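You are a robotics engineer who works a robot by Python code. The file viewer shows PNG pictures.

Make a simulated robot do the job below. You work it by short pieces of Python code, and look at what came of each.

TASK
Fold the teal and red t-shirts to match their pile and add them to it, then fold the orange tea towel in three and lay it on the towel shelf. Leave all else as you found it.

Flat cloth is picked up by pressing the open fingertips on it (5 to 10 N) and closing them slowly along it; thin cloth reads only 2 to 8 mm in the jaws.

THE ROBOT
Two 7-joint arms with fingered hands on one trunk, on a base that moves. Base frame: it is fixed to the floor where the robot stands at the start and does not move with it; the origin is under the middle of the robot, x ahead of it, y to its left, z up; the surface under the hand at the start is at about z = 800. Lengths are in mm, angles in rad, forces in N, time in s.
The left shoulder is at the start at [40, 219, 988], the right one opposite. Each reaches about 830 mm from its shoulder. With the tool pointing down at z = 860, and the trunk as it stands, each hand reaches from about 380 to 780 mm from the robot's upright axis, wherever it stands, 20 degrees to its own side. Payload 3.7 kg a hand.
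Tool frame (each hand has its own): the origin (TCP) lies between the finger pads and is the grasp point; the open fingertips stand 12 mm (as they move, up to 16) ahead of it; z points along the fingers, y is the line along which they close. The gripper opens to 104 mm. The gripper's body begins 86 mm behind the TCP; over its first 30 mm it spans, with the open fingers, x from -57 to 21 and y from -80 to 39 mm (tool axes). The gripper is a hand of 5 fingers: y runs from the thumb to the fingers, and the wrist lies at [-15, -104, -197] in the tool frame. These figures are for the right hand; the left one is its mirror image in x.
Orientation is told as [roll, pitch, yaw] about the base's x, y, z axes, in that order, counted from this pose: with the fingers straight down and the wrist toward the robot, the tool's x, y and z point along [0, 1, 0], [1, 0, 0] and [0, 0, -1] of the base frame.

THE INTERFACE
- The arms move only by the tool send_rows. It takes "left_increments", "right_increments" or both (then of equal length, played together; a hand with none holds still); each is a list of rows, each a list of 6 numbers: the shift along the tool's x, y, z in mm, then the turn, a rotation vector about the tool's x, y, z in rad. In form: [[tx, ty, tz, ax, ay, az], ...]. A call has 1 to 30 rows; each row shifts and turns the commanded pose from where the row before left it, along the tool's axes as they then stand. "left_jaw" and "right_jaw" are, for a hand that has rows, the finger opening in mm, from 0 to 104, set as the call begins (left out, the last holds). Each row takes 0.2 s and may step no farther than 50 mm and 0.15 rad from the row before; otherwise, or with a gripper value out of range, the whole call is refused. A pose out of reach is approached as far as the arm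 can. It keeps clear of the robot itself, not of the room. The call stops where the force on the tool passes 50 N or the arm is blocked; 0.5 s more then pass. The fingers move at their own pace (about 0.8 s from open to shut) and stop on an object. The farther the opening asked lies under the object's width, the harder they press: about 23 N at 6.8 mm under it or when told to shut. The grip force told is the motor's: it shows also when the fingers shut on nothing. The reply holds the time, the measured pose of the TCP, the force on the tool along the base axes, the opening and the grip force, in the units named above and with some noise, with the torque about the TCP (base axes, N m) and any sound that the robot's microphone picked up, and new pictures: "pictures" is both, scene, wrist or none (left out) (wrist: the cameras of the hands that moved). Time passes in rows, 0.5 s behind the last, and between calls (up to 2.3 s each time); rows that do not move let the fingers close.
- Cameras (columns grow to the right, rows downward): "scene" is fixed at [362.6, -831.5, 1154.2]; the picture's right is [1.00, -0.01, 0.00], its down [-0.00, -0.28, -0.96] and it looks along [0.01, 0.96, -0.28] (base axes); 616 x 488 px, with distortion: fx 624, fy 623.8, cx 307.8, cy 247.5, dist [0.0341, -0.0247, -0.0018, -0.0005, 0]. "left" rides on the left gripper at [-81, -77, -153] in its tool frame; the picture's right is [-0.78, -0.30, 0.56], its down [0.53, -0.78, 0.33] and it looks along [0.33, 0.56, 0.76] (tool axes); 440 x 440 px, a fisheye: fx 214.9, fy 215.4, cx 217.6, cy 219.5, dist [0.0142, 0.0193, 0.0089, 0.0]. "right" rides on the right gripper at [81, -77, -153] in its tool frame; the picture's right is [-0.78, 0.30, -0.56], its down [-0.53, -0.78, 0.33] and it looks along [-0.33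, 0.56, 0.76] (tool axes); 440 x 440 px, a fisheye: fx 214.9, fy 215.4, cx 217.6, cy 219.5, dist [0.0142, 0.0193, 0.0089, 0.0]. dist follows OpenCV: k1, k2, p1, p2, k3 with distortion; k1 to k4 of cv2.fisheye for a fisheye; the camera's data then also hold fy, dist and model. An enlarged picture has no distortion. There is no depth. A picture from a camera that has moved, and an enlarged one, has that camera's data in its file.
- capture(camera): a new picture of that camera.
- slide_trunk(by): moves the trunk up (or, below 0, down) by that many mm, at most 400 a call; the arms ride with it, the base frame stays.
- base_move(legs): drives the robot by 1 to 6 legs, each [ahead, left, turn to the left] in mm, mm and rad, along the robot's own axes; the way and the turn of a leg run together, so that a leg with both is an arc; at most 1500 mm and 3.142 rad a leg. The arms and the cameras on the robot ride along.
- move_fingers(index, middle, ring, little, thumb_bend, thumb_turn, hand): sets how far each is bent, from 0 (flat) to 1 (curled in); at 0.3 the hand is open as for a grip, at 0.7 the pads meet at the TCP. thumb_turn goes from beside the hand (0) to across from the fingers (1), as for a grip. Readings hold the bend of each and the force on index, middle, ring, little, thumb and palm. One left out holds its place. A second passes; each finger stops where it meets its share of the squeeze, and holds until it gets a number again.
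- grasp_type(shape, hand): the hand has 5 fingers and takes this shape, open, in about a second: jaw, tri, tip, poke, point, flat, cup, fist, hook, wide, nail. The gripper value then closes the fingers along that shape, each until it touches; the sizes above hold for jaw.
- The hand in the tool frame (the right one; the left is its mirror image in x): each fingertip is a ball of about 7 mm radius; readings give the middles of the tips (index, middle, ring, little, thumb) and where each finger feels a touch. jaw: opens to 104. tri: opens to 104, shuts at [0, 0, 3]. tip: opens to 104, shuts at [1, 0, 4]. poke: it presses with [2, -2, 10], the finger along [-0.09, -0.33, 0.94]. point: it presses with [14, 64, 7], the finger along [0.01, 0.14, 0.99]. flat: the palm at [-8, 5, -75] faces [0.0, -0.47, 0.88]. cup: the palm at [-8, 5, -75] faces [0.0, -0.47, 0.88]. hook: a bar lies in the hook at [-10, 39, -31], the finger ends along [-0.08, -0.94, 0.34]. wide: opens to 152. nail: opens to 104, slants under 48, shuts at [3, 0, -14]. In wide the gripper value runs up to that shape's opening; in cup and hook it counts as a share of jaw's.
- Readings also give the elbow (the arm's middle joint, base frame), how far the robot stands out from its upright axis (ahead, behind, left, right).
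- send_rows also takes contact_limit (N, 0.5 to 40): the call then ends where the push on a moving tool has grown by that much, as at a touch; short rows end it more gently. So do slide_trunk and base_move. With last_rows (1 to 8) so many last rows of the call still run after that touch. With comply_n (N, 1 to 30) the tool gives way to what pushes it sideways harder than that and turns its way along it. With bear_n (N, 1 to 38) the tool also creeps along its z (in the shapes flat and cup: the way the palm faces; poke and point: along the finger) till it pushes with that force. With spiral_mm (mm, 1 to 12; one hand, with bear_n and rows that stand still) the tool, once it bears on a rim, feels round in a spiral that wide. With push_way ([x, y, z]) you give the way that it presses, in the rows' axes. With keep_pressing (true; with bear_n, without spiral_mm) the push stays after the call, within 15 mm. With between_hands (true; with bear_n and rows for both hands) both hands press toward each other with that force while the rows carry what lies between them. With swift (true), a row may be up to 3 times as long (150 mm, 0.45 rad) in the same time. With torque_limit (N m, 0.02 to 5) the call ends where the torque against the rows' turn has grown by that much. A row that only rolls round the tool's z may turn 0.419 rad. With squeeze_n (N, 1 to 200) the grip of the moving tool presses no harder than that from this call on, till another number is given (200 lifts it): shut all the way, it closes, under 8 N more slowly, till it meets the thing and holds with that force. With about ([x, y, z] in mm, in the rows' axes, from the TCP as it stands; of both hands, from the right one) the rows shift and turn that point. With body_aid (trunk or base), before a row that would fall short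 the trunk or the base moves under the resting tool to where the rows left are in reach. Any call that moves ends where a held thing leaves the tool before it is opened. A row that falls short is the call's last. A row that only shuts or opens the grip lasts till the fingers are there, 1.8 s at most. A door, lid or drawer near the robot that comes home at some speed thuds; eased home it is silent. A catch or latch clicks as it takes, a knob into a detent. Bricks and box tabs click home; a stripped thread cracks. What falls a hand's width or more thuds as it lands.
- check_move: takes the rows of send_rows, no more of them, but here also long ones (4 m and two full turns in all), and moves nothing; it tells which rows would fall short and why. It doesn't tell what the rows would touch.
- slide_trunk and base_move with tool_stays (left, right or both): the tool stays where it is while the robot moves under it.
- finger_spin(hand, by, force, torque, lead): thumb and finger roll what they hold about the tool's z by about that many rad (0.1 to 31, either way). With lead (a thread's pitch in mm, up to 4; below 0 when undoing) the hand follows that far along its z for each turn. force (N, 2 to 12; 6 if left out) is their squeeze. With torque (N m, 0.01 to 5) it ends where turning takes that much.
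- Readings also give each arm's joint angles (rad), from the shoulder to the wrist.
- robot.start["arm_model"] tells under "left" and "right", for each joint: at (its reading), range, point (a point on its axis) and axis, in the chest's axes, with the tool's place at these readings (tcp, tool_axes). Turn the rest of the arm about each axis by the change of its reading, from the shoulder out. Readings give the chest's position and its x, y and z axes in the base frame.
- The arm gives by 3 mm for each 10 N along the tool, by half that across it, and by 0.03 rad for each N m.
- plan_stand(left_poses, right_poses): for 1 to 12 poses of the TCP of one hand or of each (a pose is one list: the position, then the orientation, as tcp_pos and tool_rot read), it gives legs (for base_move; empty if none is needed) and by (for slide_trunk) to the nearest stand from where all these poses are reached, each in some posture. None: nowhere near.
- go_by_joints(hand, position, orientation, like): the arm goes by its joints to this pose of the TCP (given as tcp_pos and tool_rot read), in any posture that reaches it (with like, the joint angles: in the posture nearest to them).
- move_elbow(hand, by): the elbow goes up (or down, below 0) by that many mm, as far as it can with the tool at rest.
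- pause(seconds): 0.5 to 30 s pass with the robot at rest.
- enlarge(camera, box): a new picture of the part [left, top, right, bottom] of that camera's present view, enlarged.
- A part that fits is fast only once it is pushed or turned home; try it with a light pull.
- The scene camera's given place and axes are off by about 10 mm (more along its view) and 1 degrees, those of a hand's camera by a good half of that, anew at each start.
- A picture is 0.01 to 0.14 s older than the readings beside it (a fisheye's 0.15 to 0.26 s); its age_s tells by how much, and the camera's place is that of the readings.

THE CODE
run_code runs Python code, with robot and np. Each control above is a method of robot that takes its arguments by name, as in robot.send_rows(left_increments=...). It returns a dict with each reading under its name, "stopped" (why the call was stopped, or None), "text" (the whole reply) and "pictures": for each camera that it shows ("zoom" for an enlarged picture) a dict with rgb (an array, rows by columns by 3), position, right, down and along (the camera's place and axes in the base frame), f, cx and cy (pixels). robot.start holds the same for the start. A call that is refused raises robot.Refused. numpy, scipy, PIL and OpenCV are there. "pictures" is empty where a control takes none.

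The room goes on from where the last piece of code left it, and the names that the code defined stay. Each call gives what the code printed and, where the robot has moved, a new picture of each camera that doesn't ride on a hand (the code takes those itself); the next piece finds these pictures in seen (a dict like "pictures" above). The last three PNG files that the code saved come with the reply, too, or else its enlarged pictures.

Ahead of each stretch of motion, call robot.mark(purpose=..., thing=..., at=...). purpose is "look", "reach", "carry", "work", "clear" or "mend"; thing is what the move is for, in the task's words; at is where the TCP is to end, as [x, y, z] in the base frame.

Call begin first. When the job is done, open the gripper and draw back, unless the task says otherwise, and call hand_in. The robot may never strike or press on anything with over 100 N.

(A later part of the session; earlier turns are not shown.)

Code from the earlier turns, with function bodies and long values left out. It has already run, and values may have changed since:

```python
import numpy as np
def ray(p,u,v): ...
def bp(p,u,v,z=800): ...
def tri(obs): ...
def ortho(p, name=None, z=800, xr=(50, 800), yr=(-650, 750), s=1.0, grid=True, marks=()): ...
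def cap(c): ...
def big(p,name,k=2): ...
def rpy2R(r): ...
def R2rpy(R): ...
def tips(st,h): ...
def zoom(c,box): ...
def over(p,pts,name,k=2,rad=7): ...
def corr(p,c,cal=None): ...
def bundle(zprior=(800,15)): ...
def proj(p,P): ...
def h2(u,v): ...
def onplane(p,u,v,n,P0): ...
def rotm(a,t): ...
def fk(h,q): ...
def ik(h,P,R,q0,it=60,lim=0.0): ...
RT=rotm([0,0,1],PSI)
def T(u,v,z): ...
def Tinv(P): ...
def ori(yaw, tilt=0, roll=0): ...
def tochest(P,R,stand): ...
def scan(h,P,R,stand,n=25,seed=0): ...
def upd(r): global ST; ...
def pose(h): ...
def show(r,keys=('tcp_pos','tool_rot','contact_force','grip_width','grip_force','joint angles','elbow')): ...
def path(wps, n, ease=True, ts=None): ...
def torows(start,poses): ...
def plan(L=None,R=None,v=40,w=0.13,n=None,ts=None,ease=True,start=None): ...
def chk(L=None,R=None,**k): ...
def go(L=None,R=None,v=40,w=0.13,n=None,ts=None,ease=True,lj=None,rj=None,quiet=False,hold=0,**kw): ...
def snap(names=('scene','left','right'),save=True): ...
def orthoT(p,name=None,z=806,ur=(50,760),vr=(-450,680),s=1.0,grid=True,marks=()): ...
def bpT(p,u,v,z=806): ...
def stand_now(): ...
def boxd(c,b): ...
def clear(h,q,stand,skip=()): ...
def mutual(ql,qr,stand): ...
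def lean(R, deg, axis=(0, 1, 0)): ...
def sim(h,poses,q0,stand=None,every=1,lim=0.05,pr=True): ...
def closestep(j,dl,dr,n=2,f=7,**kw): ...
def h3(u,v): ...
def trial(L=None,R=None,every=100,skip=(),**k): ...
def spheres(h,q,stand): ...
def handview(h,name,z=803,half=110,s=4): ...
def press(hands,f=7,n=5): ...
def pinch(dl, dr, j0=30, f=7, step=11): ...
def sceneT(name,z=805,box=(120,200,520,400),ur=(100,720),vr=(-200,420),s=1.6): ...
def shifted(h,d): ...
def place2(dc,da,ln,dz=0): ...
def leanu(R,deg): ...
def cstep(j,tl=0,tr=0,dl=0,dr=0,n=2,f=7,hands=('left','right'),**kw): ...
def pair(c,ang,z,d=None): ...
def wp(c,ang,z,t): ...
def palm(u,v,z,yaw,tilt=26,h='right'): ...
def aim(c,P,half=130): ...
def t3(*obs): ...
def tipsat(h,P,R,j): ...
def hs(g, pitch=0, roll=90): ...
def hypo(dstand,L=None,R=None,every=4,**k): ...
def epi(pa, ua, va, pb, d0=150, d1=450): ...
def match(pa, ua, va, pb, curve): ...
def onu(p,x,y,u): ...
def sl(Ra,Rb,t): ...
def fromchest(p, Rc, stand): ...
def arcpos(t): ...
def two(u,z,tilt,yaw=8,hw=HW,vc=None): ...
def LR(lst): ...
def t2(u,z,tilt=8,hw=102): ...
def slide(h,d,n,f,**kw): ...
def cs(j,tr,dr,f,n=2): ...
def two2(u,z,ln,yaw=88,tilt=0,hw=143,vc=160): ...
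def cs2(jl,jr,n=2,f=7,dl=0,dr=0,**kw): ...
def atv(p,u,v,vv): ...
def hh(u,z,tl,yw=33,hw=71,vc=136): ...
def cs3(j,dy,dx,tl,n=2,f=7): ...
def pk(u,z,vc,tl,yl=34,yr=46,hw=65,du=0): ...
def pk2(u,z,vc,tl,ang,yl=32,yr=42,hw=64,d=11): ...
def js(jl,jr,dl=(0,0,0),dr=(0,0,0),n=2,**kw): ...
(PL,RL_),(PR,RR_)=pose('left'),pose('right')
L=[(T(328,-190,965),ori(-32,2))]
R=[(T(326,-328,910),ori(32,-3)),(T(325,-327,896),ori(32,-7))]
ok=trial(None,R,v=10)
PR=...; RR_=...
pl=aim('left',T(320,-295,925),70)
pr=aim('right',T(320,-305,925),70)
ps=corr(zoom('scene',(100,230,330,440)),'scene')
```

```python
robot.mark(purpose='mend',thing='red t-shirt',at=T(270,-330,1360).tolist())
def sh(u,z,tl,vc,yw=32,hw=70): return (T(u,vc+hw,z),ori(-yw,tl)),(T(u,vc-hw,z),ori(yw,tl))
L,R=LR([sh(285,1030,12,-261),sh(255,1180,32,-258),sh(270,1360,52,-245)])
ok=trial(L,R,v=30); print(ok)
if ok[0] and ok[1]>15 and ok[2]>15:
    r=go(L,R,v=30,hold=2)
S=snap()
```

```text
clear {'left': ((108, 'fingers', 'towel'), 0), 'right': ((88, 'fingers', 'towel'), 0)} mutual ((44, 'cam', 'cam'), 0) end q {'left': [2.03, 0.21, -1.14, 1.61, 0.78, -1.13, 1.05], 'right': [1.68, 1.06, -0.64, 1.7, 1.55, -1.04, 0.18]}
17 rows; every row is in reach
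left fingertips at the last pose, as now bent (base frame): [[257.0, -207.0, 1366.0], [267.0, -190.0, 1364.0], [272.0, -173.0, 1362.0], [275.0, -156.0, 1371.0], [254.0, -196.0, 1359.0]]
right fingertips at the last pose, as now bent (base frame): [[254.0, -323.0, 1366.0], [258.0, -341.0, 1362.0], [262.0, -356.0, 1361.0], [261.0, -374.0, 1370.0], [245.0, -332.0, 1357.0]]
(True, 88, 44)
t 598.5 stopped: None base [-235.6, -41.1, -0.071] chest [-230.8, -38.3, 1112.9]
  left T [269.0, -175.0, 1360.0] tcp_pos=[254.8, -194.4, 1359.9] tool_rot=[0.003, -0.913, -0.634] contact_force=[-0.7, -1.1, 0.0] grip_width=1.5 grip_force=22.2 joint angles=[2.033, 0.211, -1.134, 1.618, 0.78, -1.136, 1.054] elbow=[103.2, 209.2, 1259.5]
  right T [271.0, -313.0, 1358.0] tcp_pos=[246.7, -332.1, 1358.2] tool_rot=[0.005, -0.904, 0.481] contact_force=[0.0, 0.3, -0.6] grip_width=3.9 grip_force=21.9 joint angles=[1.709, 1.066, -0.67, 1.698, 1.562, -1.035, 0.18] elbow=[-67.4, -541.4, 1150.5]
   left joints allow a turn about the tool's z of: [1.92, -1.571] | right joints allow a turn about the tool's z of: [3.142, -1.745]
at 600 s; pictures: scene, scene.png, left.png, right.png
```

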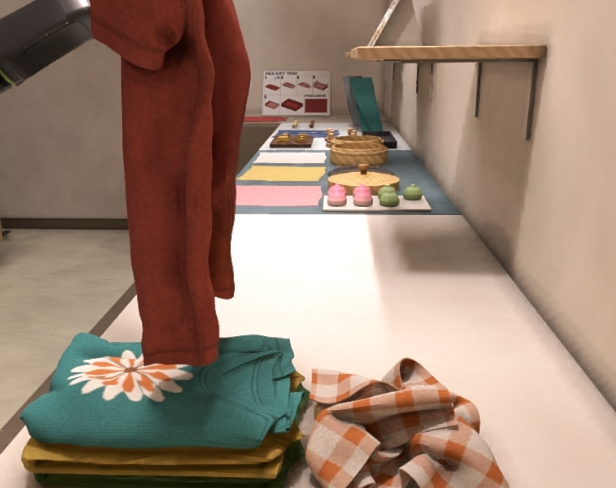

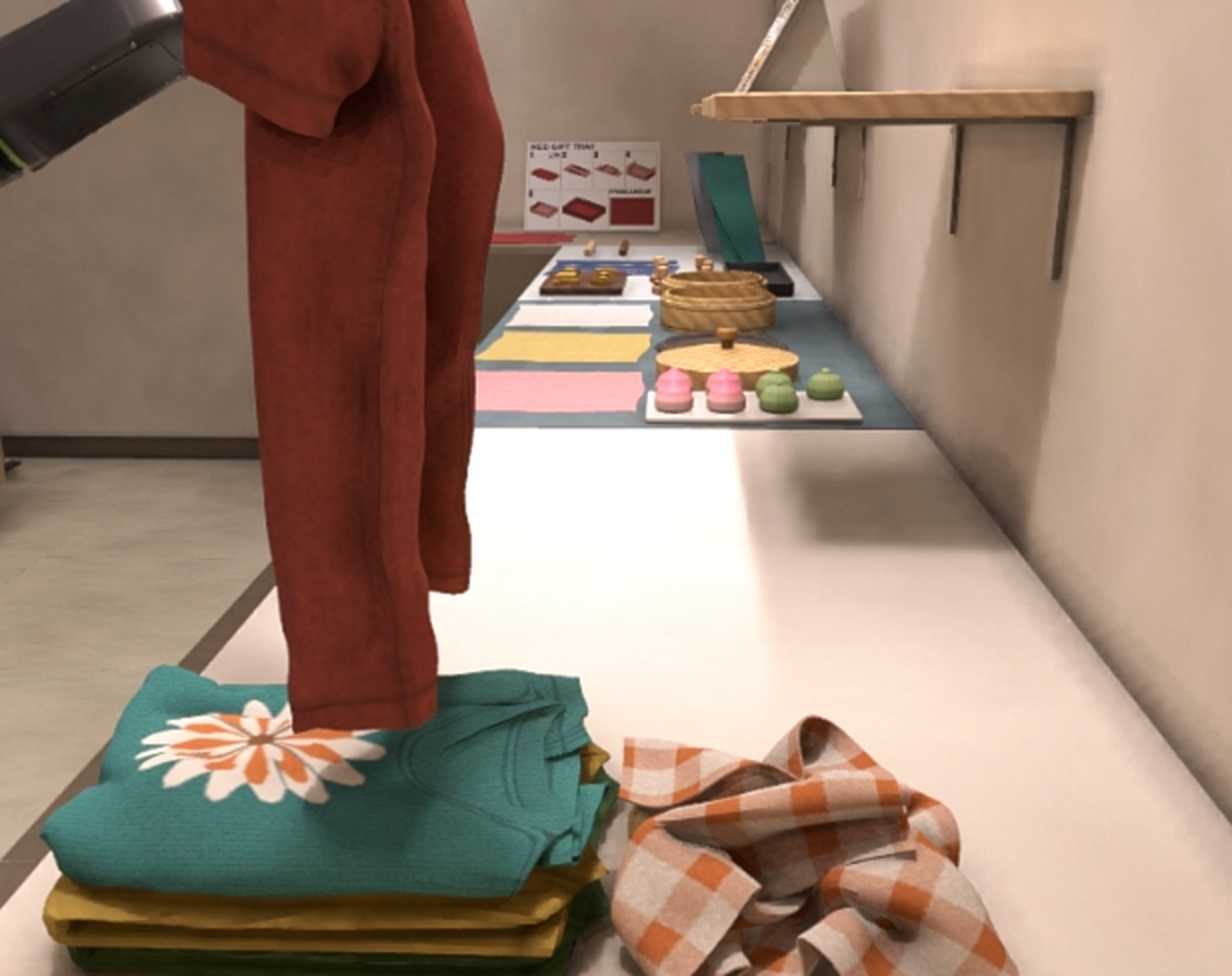

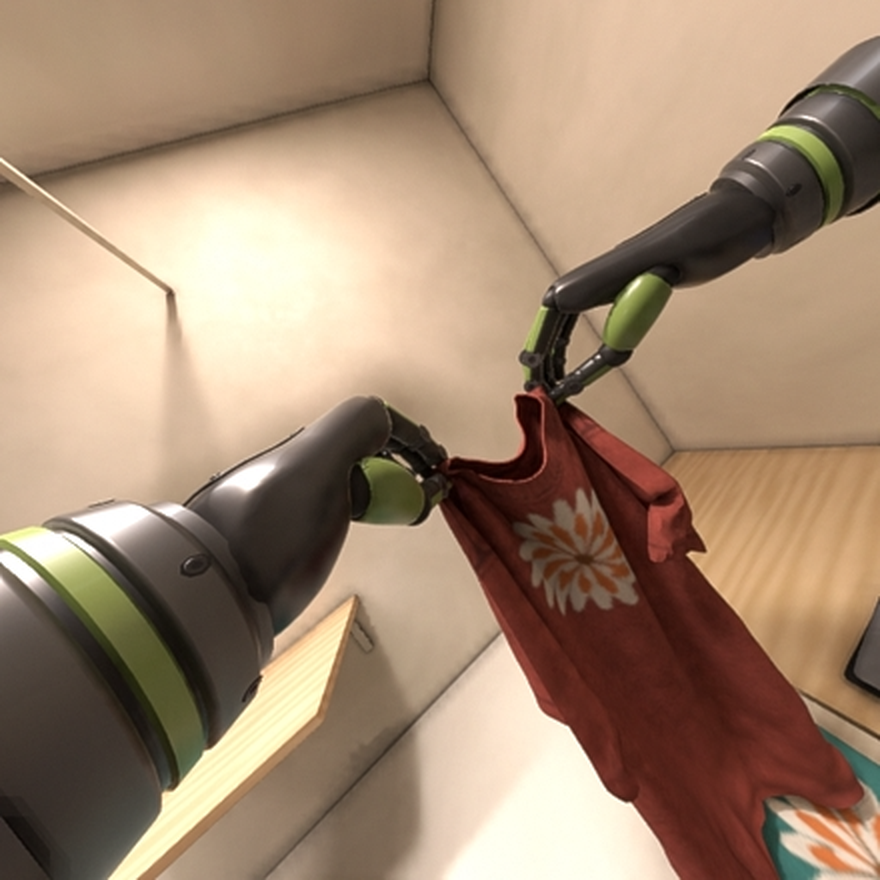

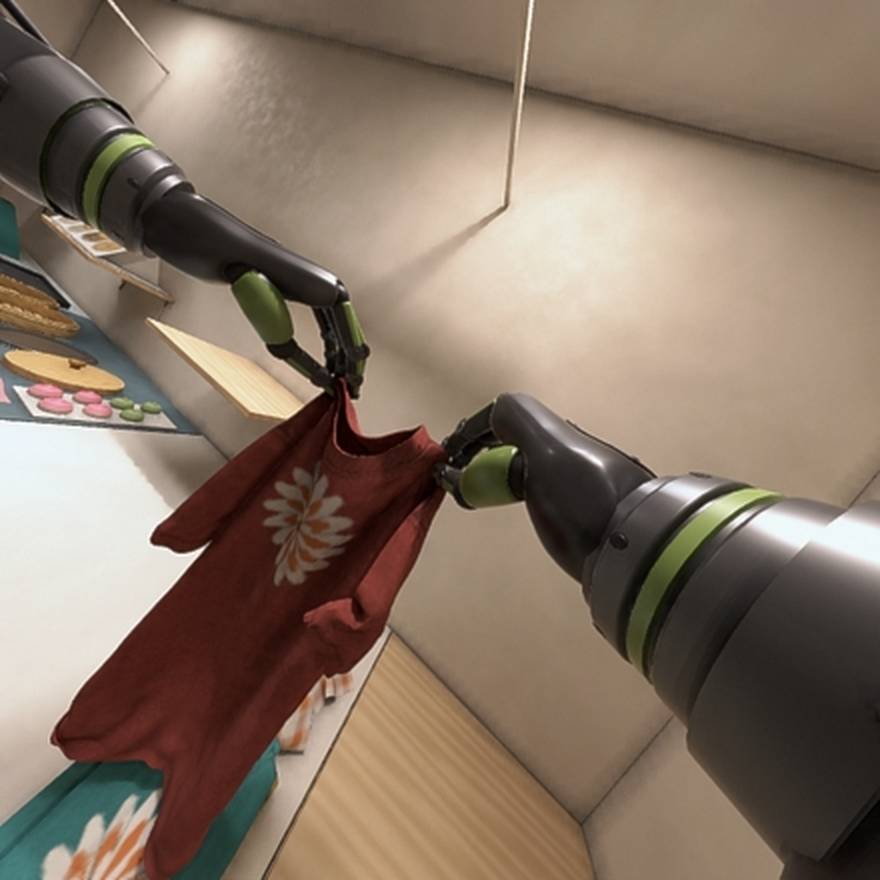

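```python
robot.mark(purpose='mend',thing='red t-shirt',at=T(270,75,850).tolist())
r=upd(robot.base_move(legs=[[0,195,0]])); print(r['stopped'],stand_now())
L,R=LR([sh(340,1350,52,70),sh(385,1315,50,145)])
ok=trial(L,R,v=30); print(ok)
if ok[0] and ok[1]>15 and ok[2]>15:
    r=go(L,R,v=30,hold=2,quiet=True)
    L,R=LR([sh(380,1272,46,145),sh(315,1205,40,145),sh(235,1125,34,145),sh(165,1040,28,145)])
    ok=trial(L,R,v=30); print(ok)
    if ok[0] and ok[1]>15 and ok[2]>15: go(L,R,v=28)
S=snap()
```

```text
None (np.float64(-228.1933080701687), np.float64(139.87356487911885), np.float64(0.010112316031908741), np.float64(1112.4))
clear {'left': ((172, 'fingers', 'shelf'), 10), 'right': ((192, 'fingers', 'shelf'), 10)} mutual ((118, 'fingers', 'fingers'), 9) end q {'left': [1.82, 0.63, -1.1, 1.52, 1.13, -0.79, 0.52], 'right': [1.72, 0.56, -0.94, 1.52, 1.05, -0.89, 0.48]}
11 rows; every row is in reach
left fingertips at the last pose, as now bent (base frame): [[404.0, 173.0, 1319.0], [413.0, 189.0, 1318.0], [417.0, 206.0, 1316.0], [421.0, 223.0, 1326.0], [399.0, 185.0, 1314.0]]
right fingertips at the last pose, as now bent (base frame): [[399.0, 56.0, 1322.0], [402.0, 38.0, 1319.0], [406.0, 23.0, 1318.0], [405.0, 5.0, 1327.0], [389.0, 48.0, 1315.0]]
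(True, 172, 118)
clear {'left': ((120, 'fingers', 'shelf'), 4), 'right': ((144, 'fingers', 'shelf'), 4)} mutual ((93, 'fingers', 'fingers'), 15) end q {'left': [1.73, 1.0, -1.45, 2.49, 0.88, -1.05, 1.17], 'right': [1.86, 0.96, -1.59, 2.49, 0.84, -1.03, 1.27]}
16 rows; left hand would fall short: row 15, 16 (row 15: joint 4 at its end (1 is at the shoulder); short by 17.0 mm and 0.017 rad; the last pose is in reach with the trunk moved by -50.0 mm; with body_aid the robot looks for a place from which the rows are in reach)
right hand would fall short: row 15, 16 (row 15: joint 4 at its end (1 is at the shoulder); short by 13.0 mm and 0.017 rad; the last pose is in reach with the trunk moved by -50.0 mm; with body_aid the robot looks for a place from which the rows are in reach)
left fingertips at the last pose, as now bent (base frame): [[184.0, 189.0, 1039.0], [193.0, 205.0, 1039.0], [197.0, 222.0, 1039.0], [204.0, 237.0, 1051.0], [178.0, 201.0, 1038.0]]
right fingertips at the last pose, as now bent (base frame): [[179.0, 74.0, 1044.0], [181.0, 57.0, 1042.0], [185.0, 41.0, 1043.0], [189.0, 25.0, 1055.0], [168.0, 65.0, 1042.0]]
(False, 120, 93)
at 608 s; pictures: scene, scene.png, left.png, right.png
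```

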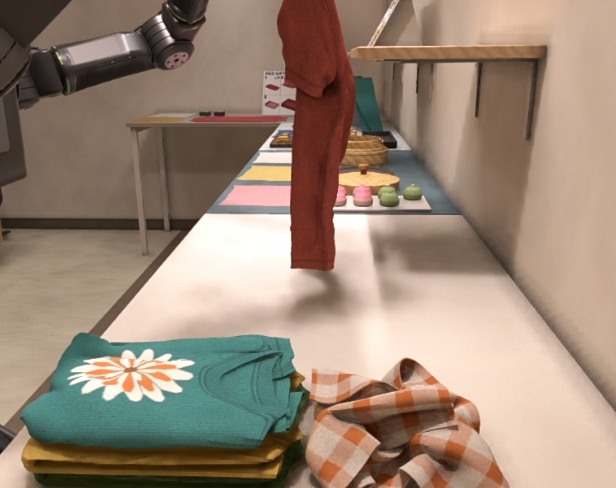

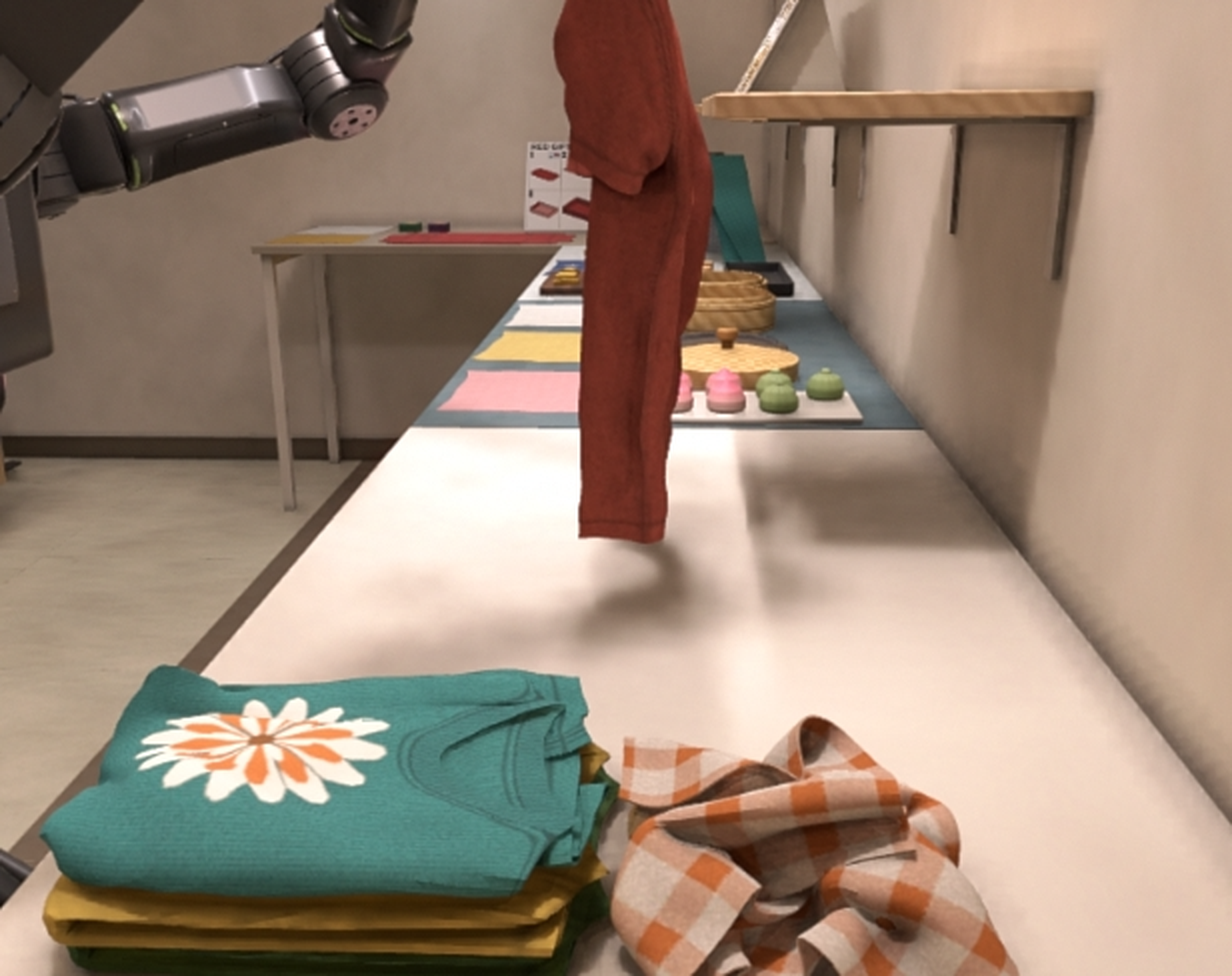

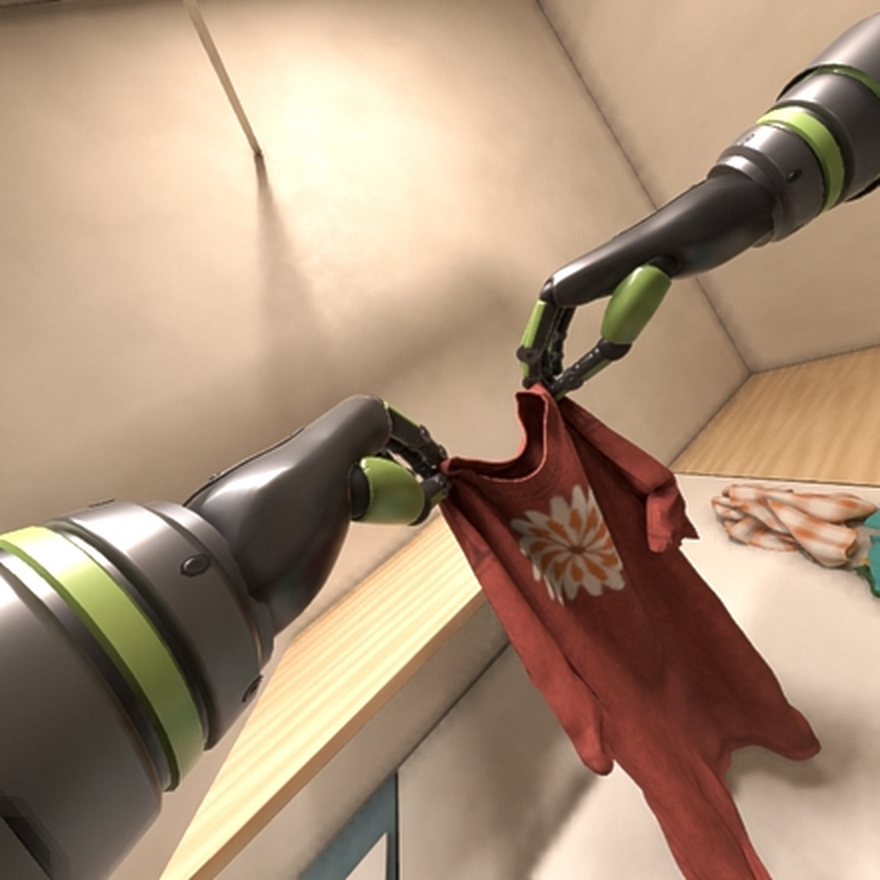

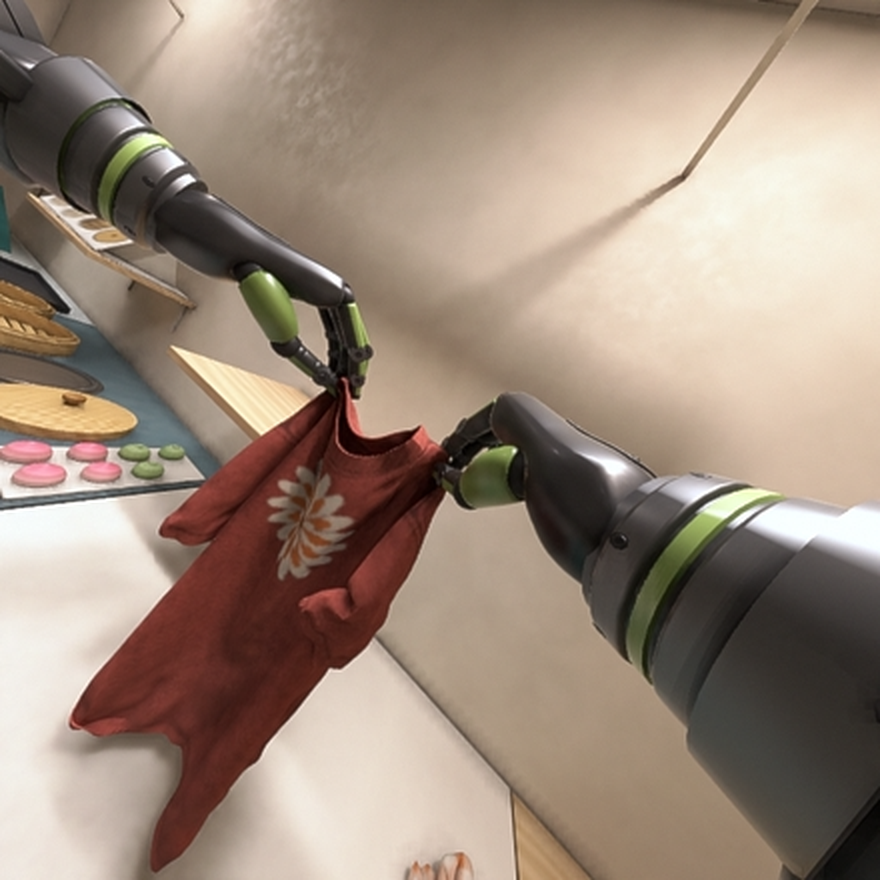

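```python
L,R=LR([sh(378,1272,44,145),sh(312,1210,34,145),sh(235,1130,22,145),sh(178,1050,12,145)])
ok=trial(L,R,v=28); print(ok)
if ok[0] and ok[1]>15 and ok[2]>15: go(L,R,v=28)
S=snap()
```

```text
clear {'left': ((123, 'fingers', 'shelf'), 4), 'right': ((145, 'fingers', 'shelf'), 4)} mutual ((66, 'cam', 'cam'), 15) end q {'left': [1.69, 0.85, -1.26, 2.32, 1.22, -1.3, 0.98], 'right': [1.55, 0.77, -1.1, 2.31, 1.17, -1.42, 0.96]}
16 rows; every row is in reach
left fingertips at the last pose, as now bent (base frame): [[197.0, 189.0, 1046.0], [206.0, 204.0, 1046.0], [210.0, 221.0, 1049.0], [220.0, 234.0, 1061.0], [191.0, 200.0, 1048.0]]
right fingertips at the last pose, as now bent (base frame): [[192.0, 74.0, 1050.0], [194.0, 56.0, 1051.0], [198.0, 40.0, 1052.0], [205.0, 26.0, 1065.0], [181.0, 64.0, 1052.0]]
(True, 123, 66)
t 613.0 stopped: None base [-219.0, 159.4, -0.074] chest [-217.0, 156.5, 1113.5]
  left T [178.0, 213.0, 1049.0] tcp_pos=[192.9, 199.5, 1048.7] tool_rot=[-0.003, -0.206, -0.633] contact_force=[-0.6, -0.6, -0.4] grip_width=1.5 grip_force=22.3 joint angles=[1.709, 0.853, -1.278, 2.323, 1.216, -1.292, 0.984] elbow=[71.5, 582.4, 1148.1]
  right T [176.0, 76.0, 1052.0] tcp_pos=[181.6, 62.8, 1051.6] tool_rot=[0.011, -0.211, 0.481] contact_force=[-0.4, 0.3, 0.1] grip_width=3.7 grip_force=21.9 joint angles=[1.564, 0.775, -1.103, 2.318, 1.176, -1.421, 0.972] elbow=[28.7, -291.7, 1122.3]
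   left joints allow a turn about the tool's z of: [3.84, -2.793] | right joints allow a turn about the tool's z of: [2.793, -3.84]
at 614 s; pictures: scene, scene.png, left.png, right.png
```

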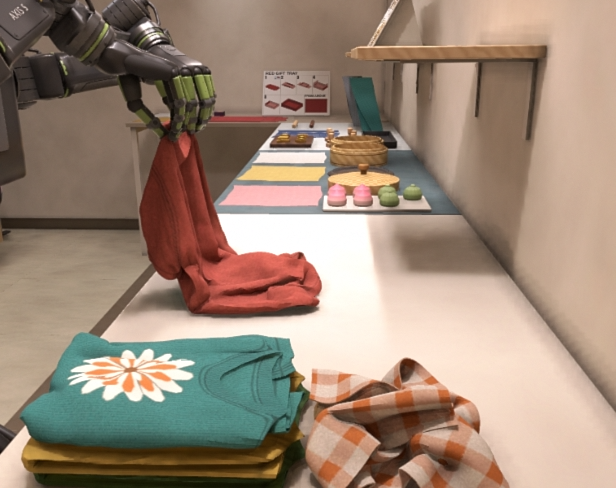

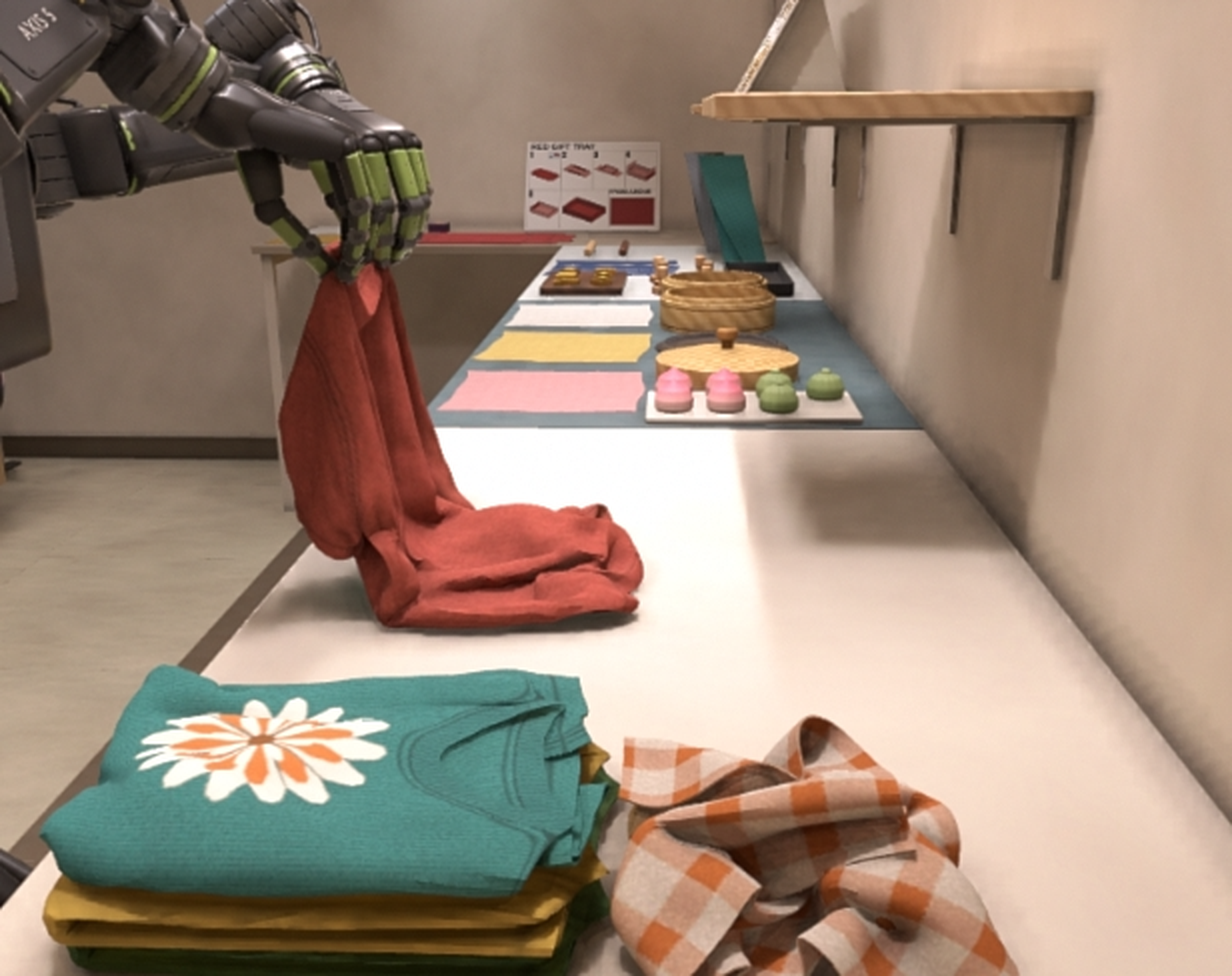

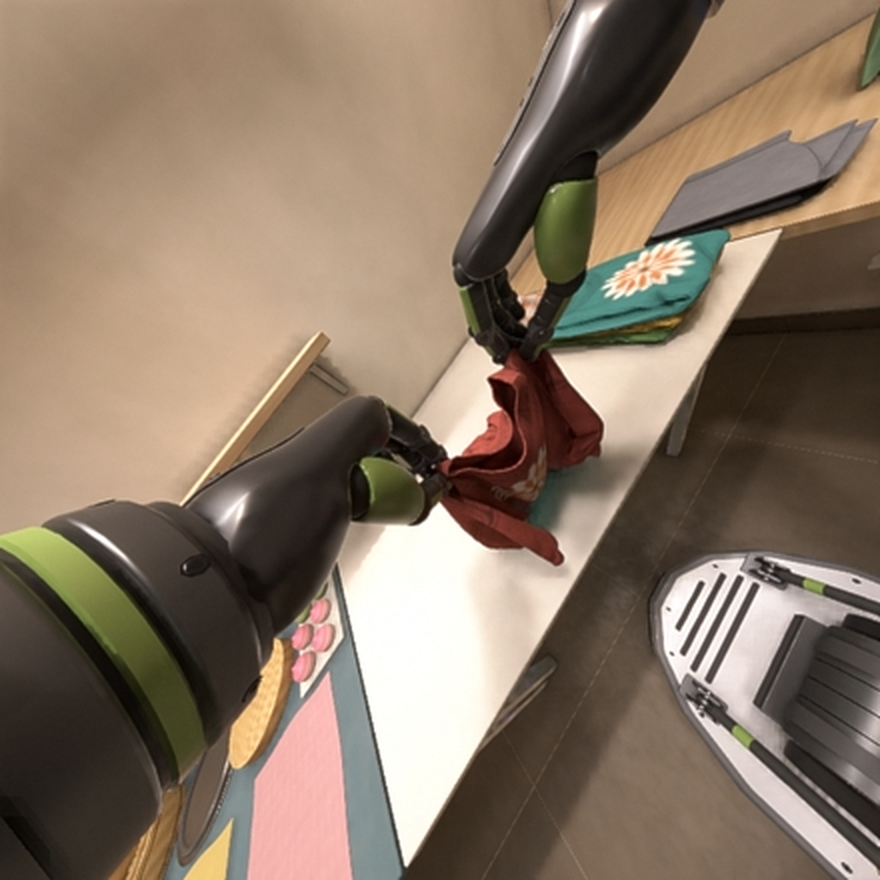

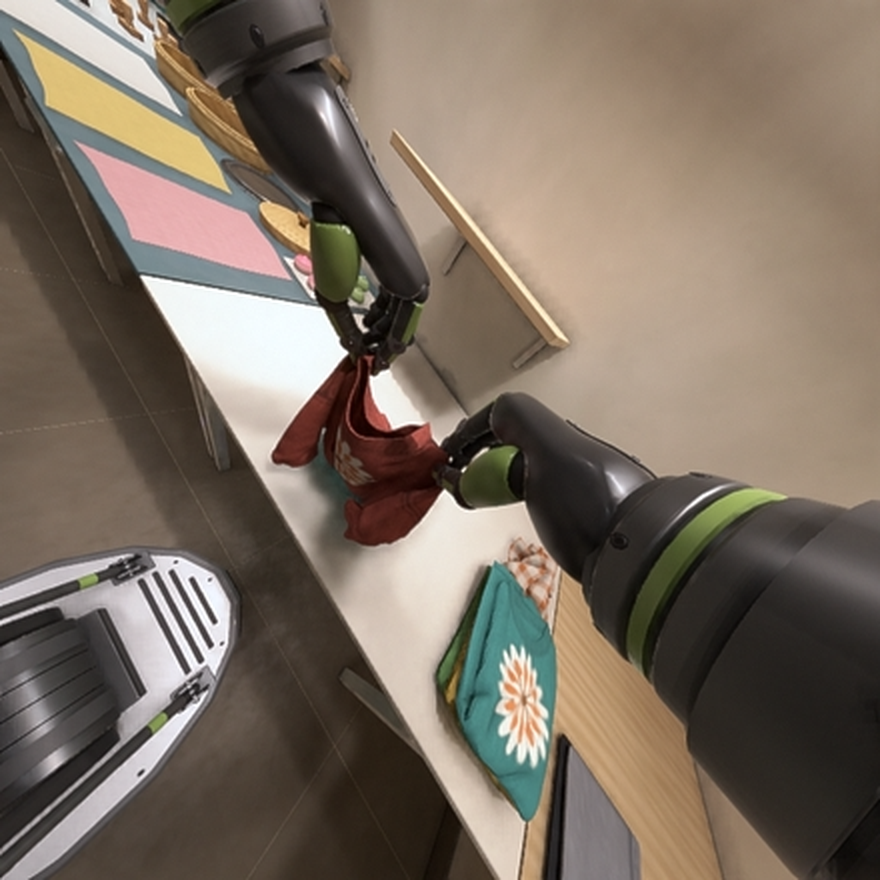

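```python
ps=corr(zoom('scene',(170,225,340,330)),'scene'); big(ps,'a.png')
ps=corr(zoom('scene',(255,240,335,320)),'scene'); big(ps,'b.png')
```

```text
at 614 s; pictures: a.png, b.png
```

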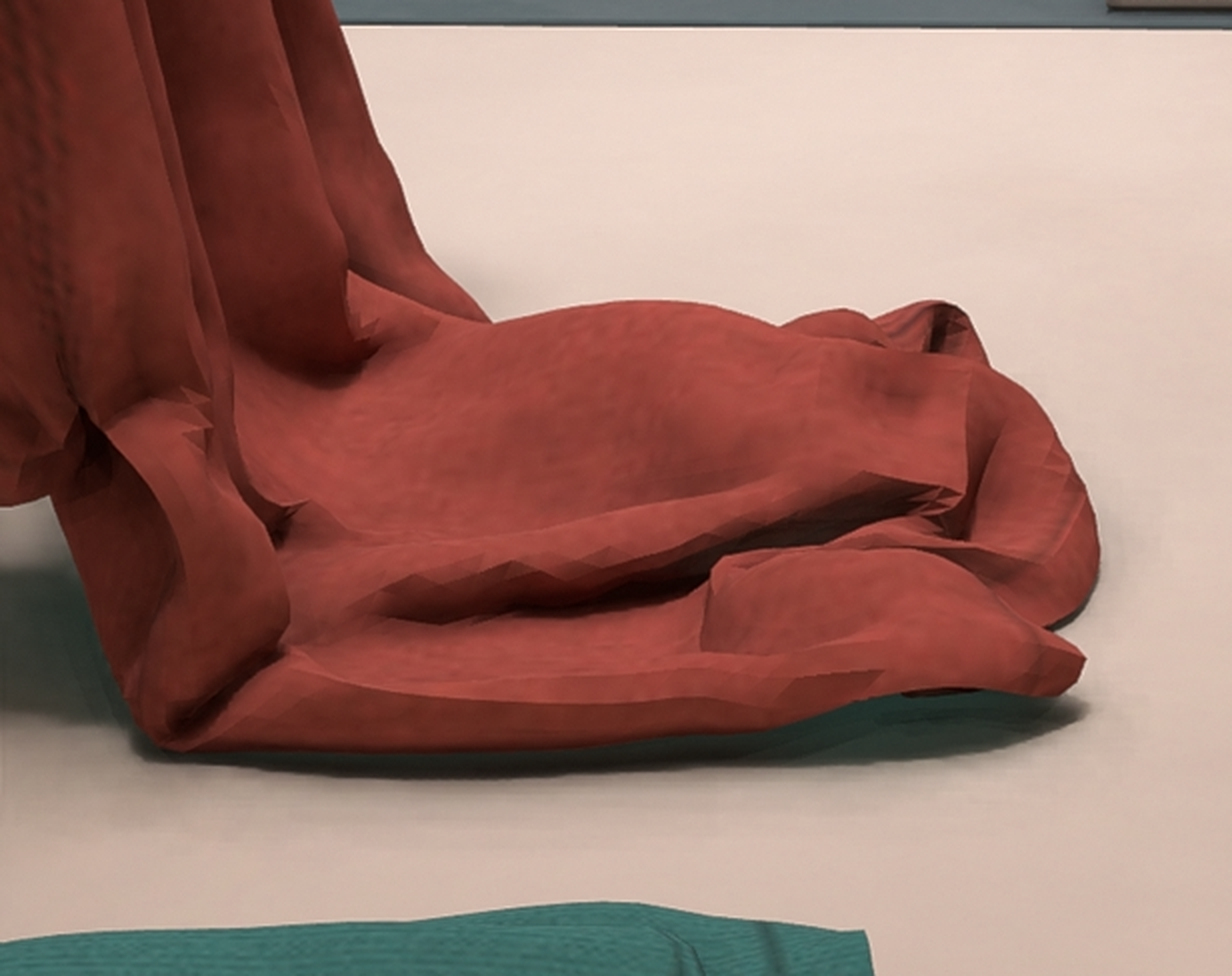

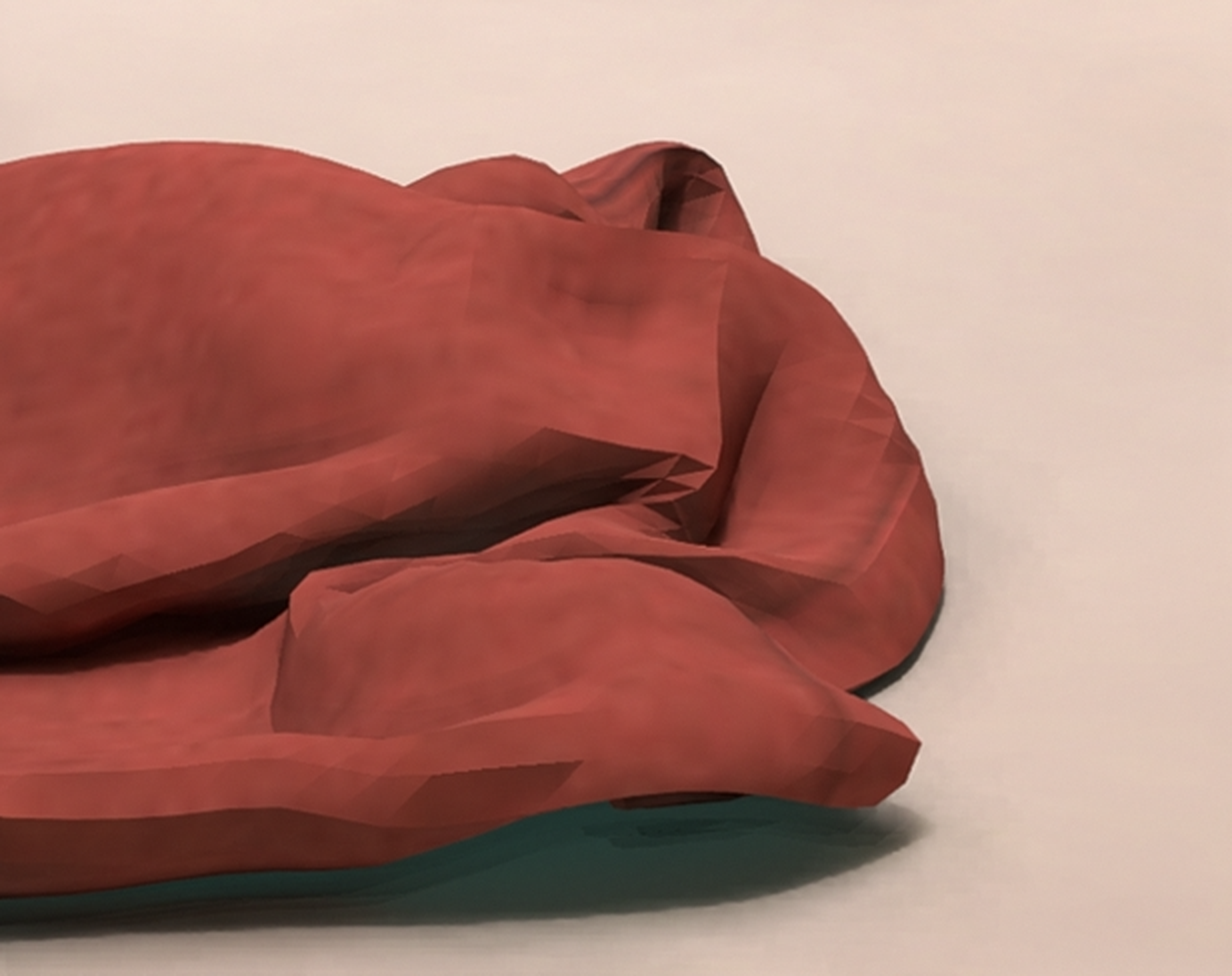

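```python
L,R=LR([sh(190,1170,20,145),sh(190,1300,34,145),sh(185,1315,36,145)])
ok=trial(L,R,v=30); print(ok)
if ok[0] and ok[1]>15 and ok[2]>15:
    go(L,R,v=30,quiet=True,hold=1)
    ps=corr(zoom('scene',(80,60,300,330)),'scene'); big(ps,'a.png')
    L,R=LR([sh(215,1268,36,145),sh(290,1215,36,145),sh(370,1130,34,145),sh(430,1020,30,145)])
    ok=trial(L,R,v=28); print(ok)
    if ok[0] and ok[1]>15 and ok[2]>15: go(L,R,v=28)
S=snap(save=False); big(S['right'],'b.png')
ps=corr(zoom('scene',(150,170,400,350)),'scene'); big(ps,'c.png')
```

```text
clear {'left': ((212, 'fingers', 'shelf'), 3), 'right': ((200, 'elbow', 'pile'), 0)} mutual ((66, 'cam', 'cam'), 0) end q {'left': [2.07, 0.77, -1.0, 1.98, 1.4, -1.32, 0.83], 'right': [1.95, 0.68, -0.84, 1.98, 1.32, -1.45, 0.82]}
12 rows; every row is in reach
left fingertips at the last pose, as now bent (base frame): [[204.0, 189.0, 1317.0], [211.0, 206.0, 1317.0], [216.0, 223.0, 1316.0], [222.0, 238.0, 1328.0], [198.0, 201.0, 1315.0]]
right fingertips at the last pose, as now bent (base frame): [[200.0, 73.0, 1319.0], [202.0, 56.0, 1317.0], [207.0, 40.0, 1317.0], [208.0, 24.0, 1329.0], [189.0, 63.0, 1315.0]]
(True, 200, 66)
clear {'left': ((10, 'knuckle', 'shelf'), 14), 'right': ((61, 'fingers', 'shelf'), 13)} mutual ((100, 'fingers', 'fingers'), 14) end q {'left': [1.46, 0.64, -1.32, 1.52, 1.0, -0.65, 0.51], 'right': [1.34, 0.59, -1.13, 1.52, 0.94, -0.75, 0.43]}
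17 rows; every row is in reach
left fingertips at the last pose, as now bent (base frame): [[452.0, 171.0, 1023.0], [459.0, 188.0, 1022.0], [464.0, 205.0, 1023.0], [470.0, 220.0, 1035.0], [446.0, 183.0, 1022.0]]
right fingertips at the last pose, as now bent (base frame): [[443.0, 56.0, 1022.0], [445.0, 39.0, 1021.0], [450.0, 22.0, 1021.0], [452.0, 7.0, 1034.0], [432.0, 46.0, 1020.0]]
(True, 10, 100)
at 618 s; pictures: scene, a.png, b.png, c.png
```

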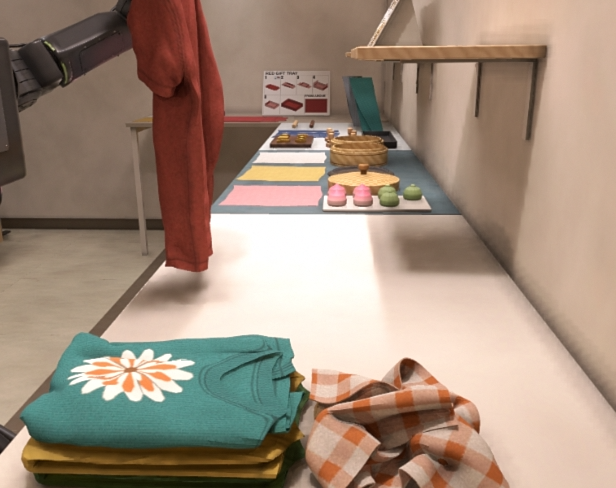

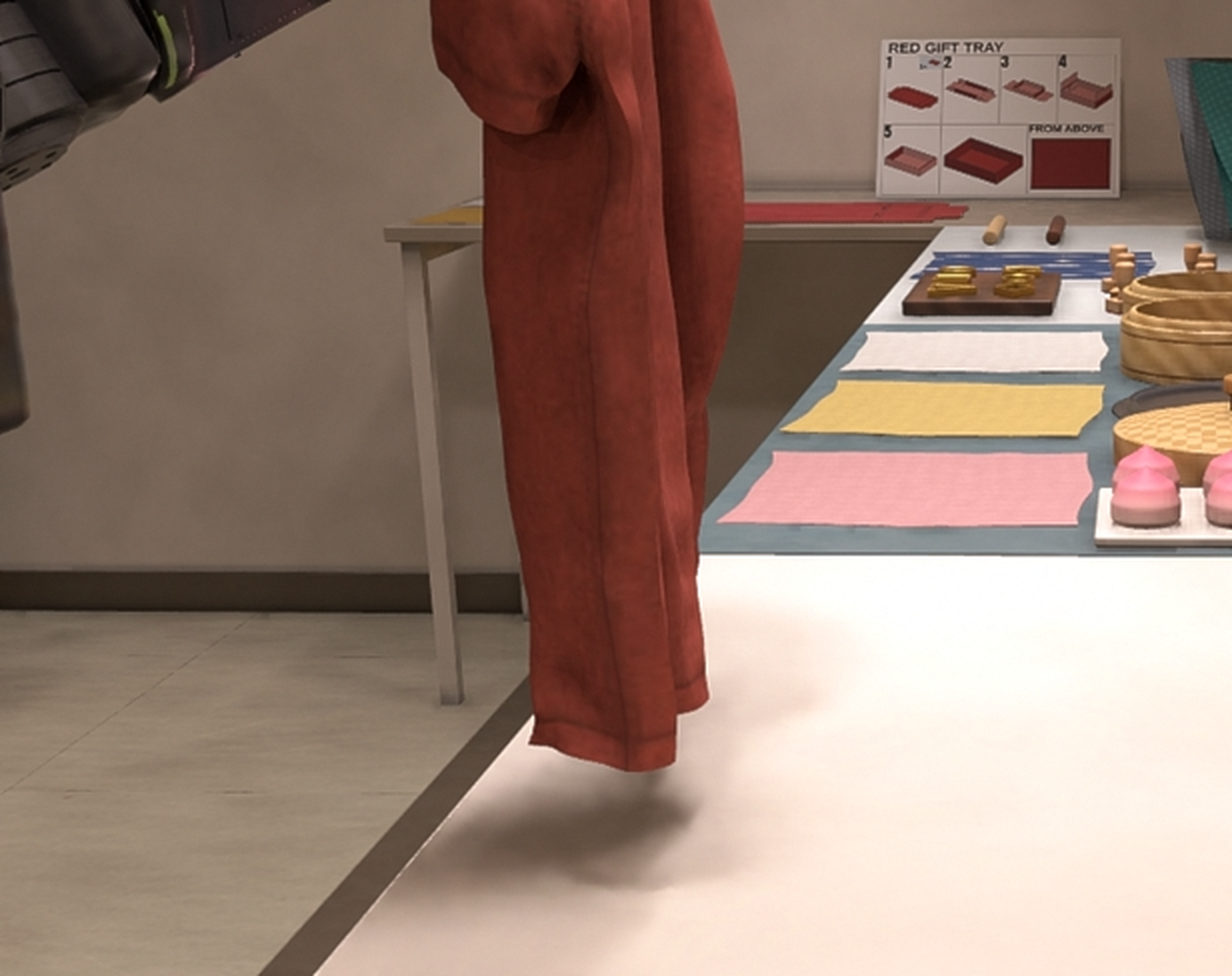

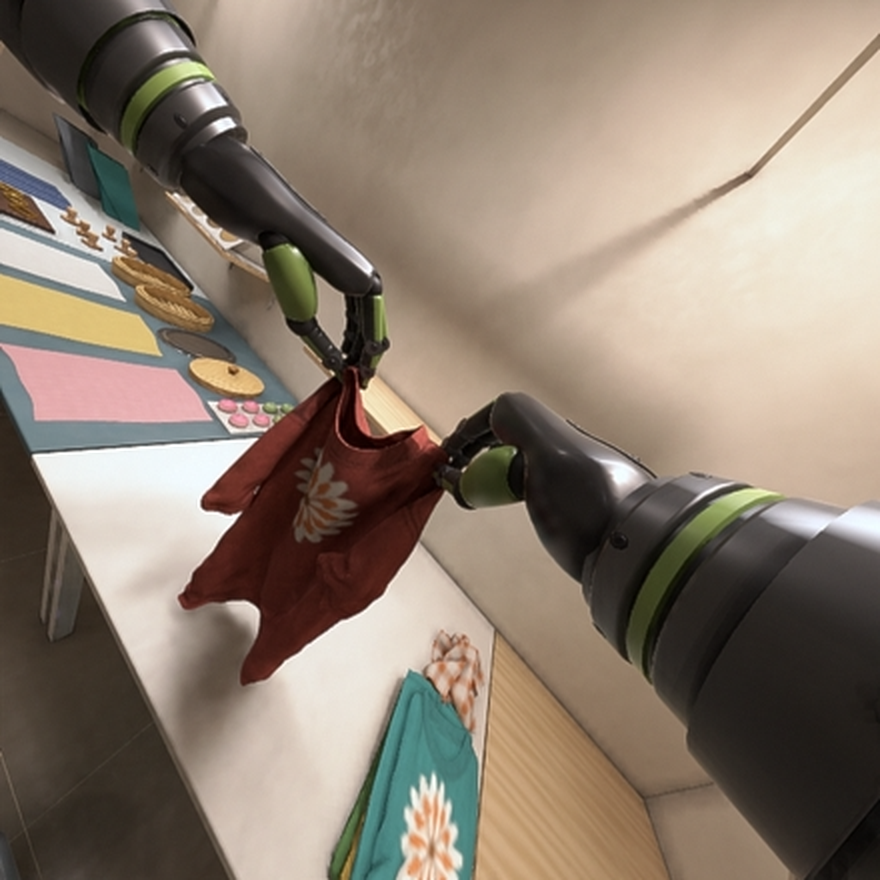

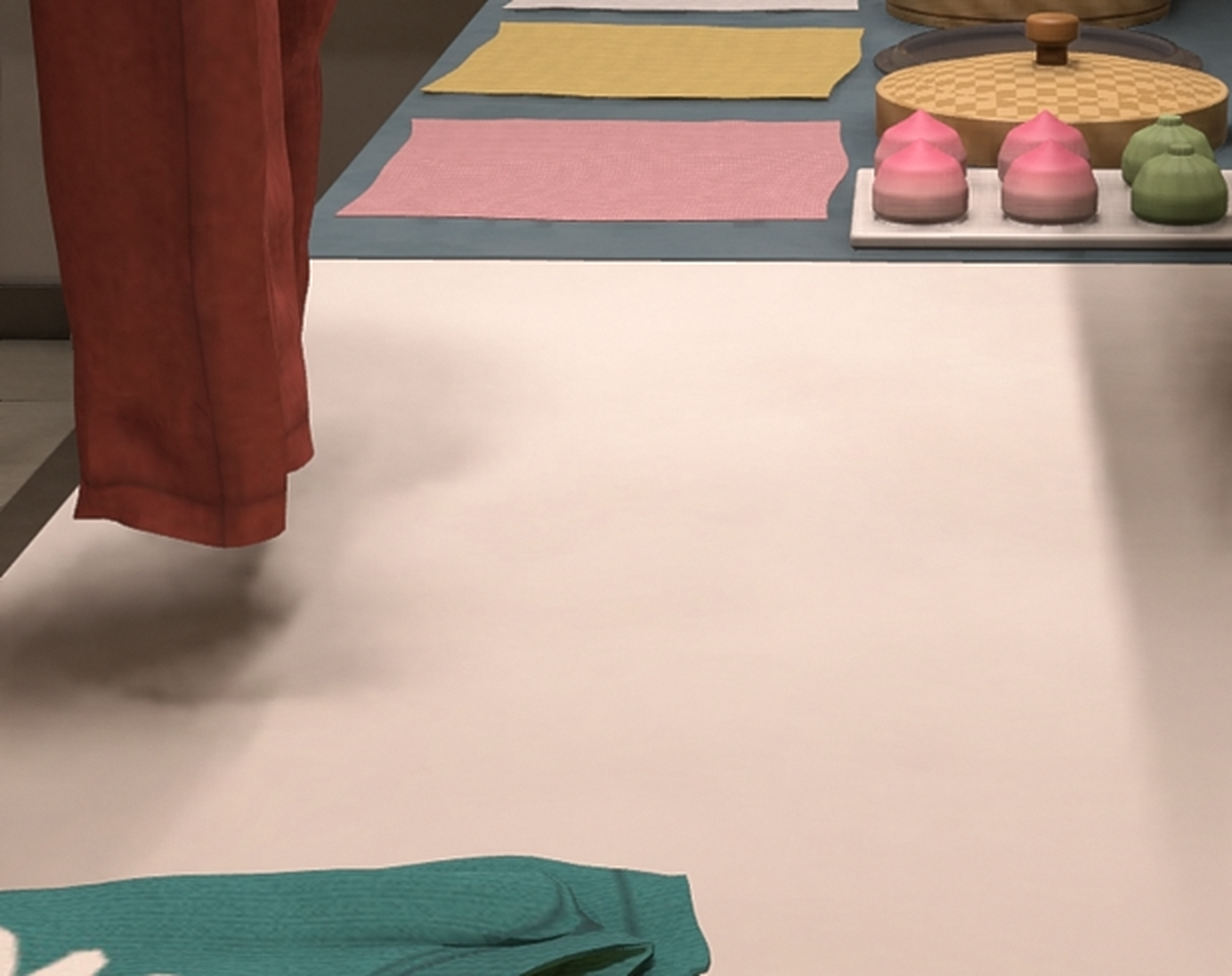

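```python
L,R=LR([sh(212,1268,36,145),sh(285,1208,36,145),sh(355,1115,34,145),sh(415,1005,32,145),sh(480,915,28,145)])
ok=trial(L,R,v=28); print(ok)
if ok[0] and ok[1]>15 and ok[2]>15: go(L,R,v=28)
S=snap(save=False); big(S['right'],'b.png'); big(S['left'],'a.png')
ps=corr(zoom('scene',(150,170,450,350)),'scene'); big(ps,'c.png')
```

```text
clear {'left': ((35, 'knuckle', 'shelf'), 14), 'right': ((75, 'fingers', 'shelf'), 12)} mutual ((98, 'fingers', 'fingers'), 19) end q {'left': [1.37, 0.5, -1.45, 1.2, 1.1, -0.41, 0.33], 'right': [1.26, 0.46, -1.24, 1.19, 1.03, -0.51, 0.24]}
21 rows; every row is in reach
left fingertips at the last pose, as now bent (base frame): [[502.0, 168.0, 918.0], [510.0, 185.0, 917.0], [514.0, 201.0, 918.0], [521.0, 216.0, 930.0], [496.0, 180.0, 917.0]]
right fingertips at the last pose, as now bent (base frame): [[492.0, 53.0, 917.0], [494.0, 35.0, 916.0], [499.0, 19.0, 916.0], [502.0, 3.0, 929.0], [481.0, 42.0, 915.0]]
(True, 35, 98)
t 625.5 stopped: None base [-219.0, 159.4, -0.074] chest [-215.6, 156.7, 1114.0]
  left T [483.0, 218.0, 918.0] tcp_pos=[497.4, 181.2, 918.1] tool_rot=[0.001, -0.498, -0.63] contact_force=[0.2, 0.5, 0.5] grip_width=0.2 grip_force=22.9 joint angles=[1.365, 0.513, -1.442, 1.206, 1.091, -0.407, 0.33] elbow=[128.5, 491.9, 1059.5]
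  right T [478.0, 77.0, 914.0] tcp_pos=[482.6, 41.3, 914.5] tool_rot=[0.001, -0.49, 0.486] contact_force=[0.6, 0.9, -0.7] grip_width=3.7 grip_force=22.0 joint angles=[1.246, 0.473, -1.23, 1.223, 0.998, -0.52, 0.26] elbow=[73.6, -214.7, 1027.8]
   left joints allow a turn about the tool's z of: [0.0, -2.094] | right joints allow a turn about the tool's z of: [2.094, 0.0]
at 626 s; pictures: scene, b.png, a.png, c.png
```

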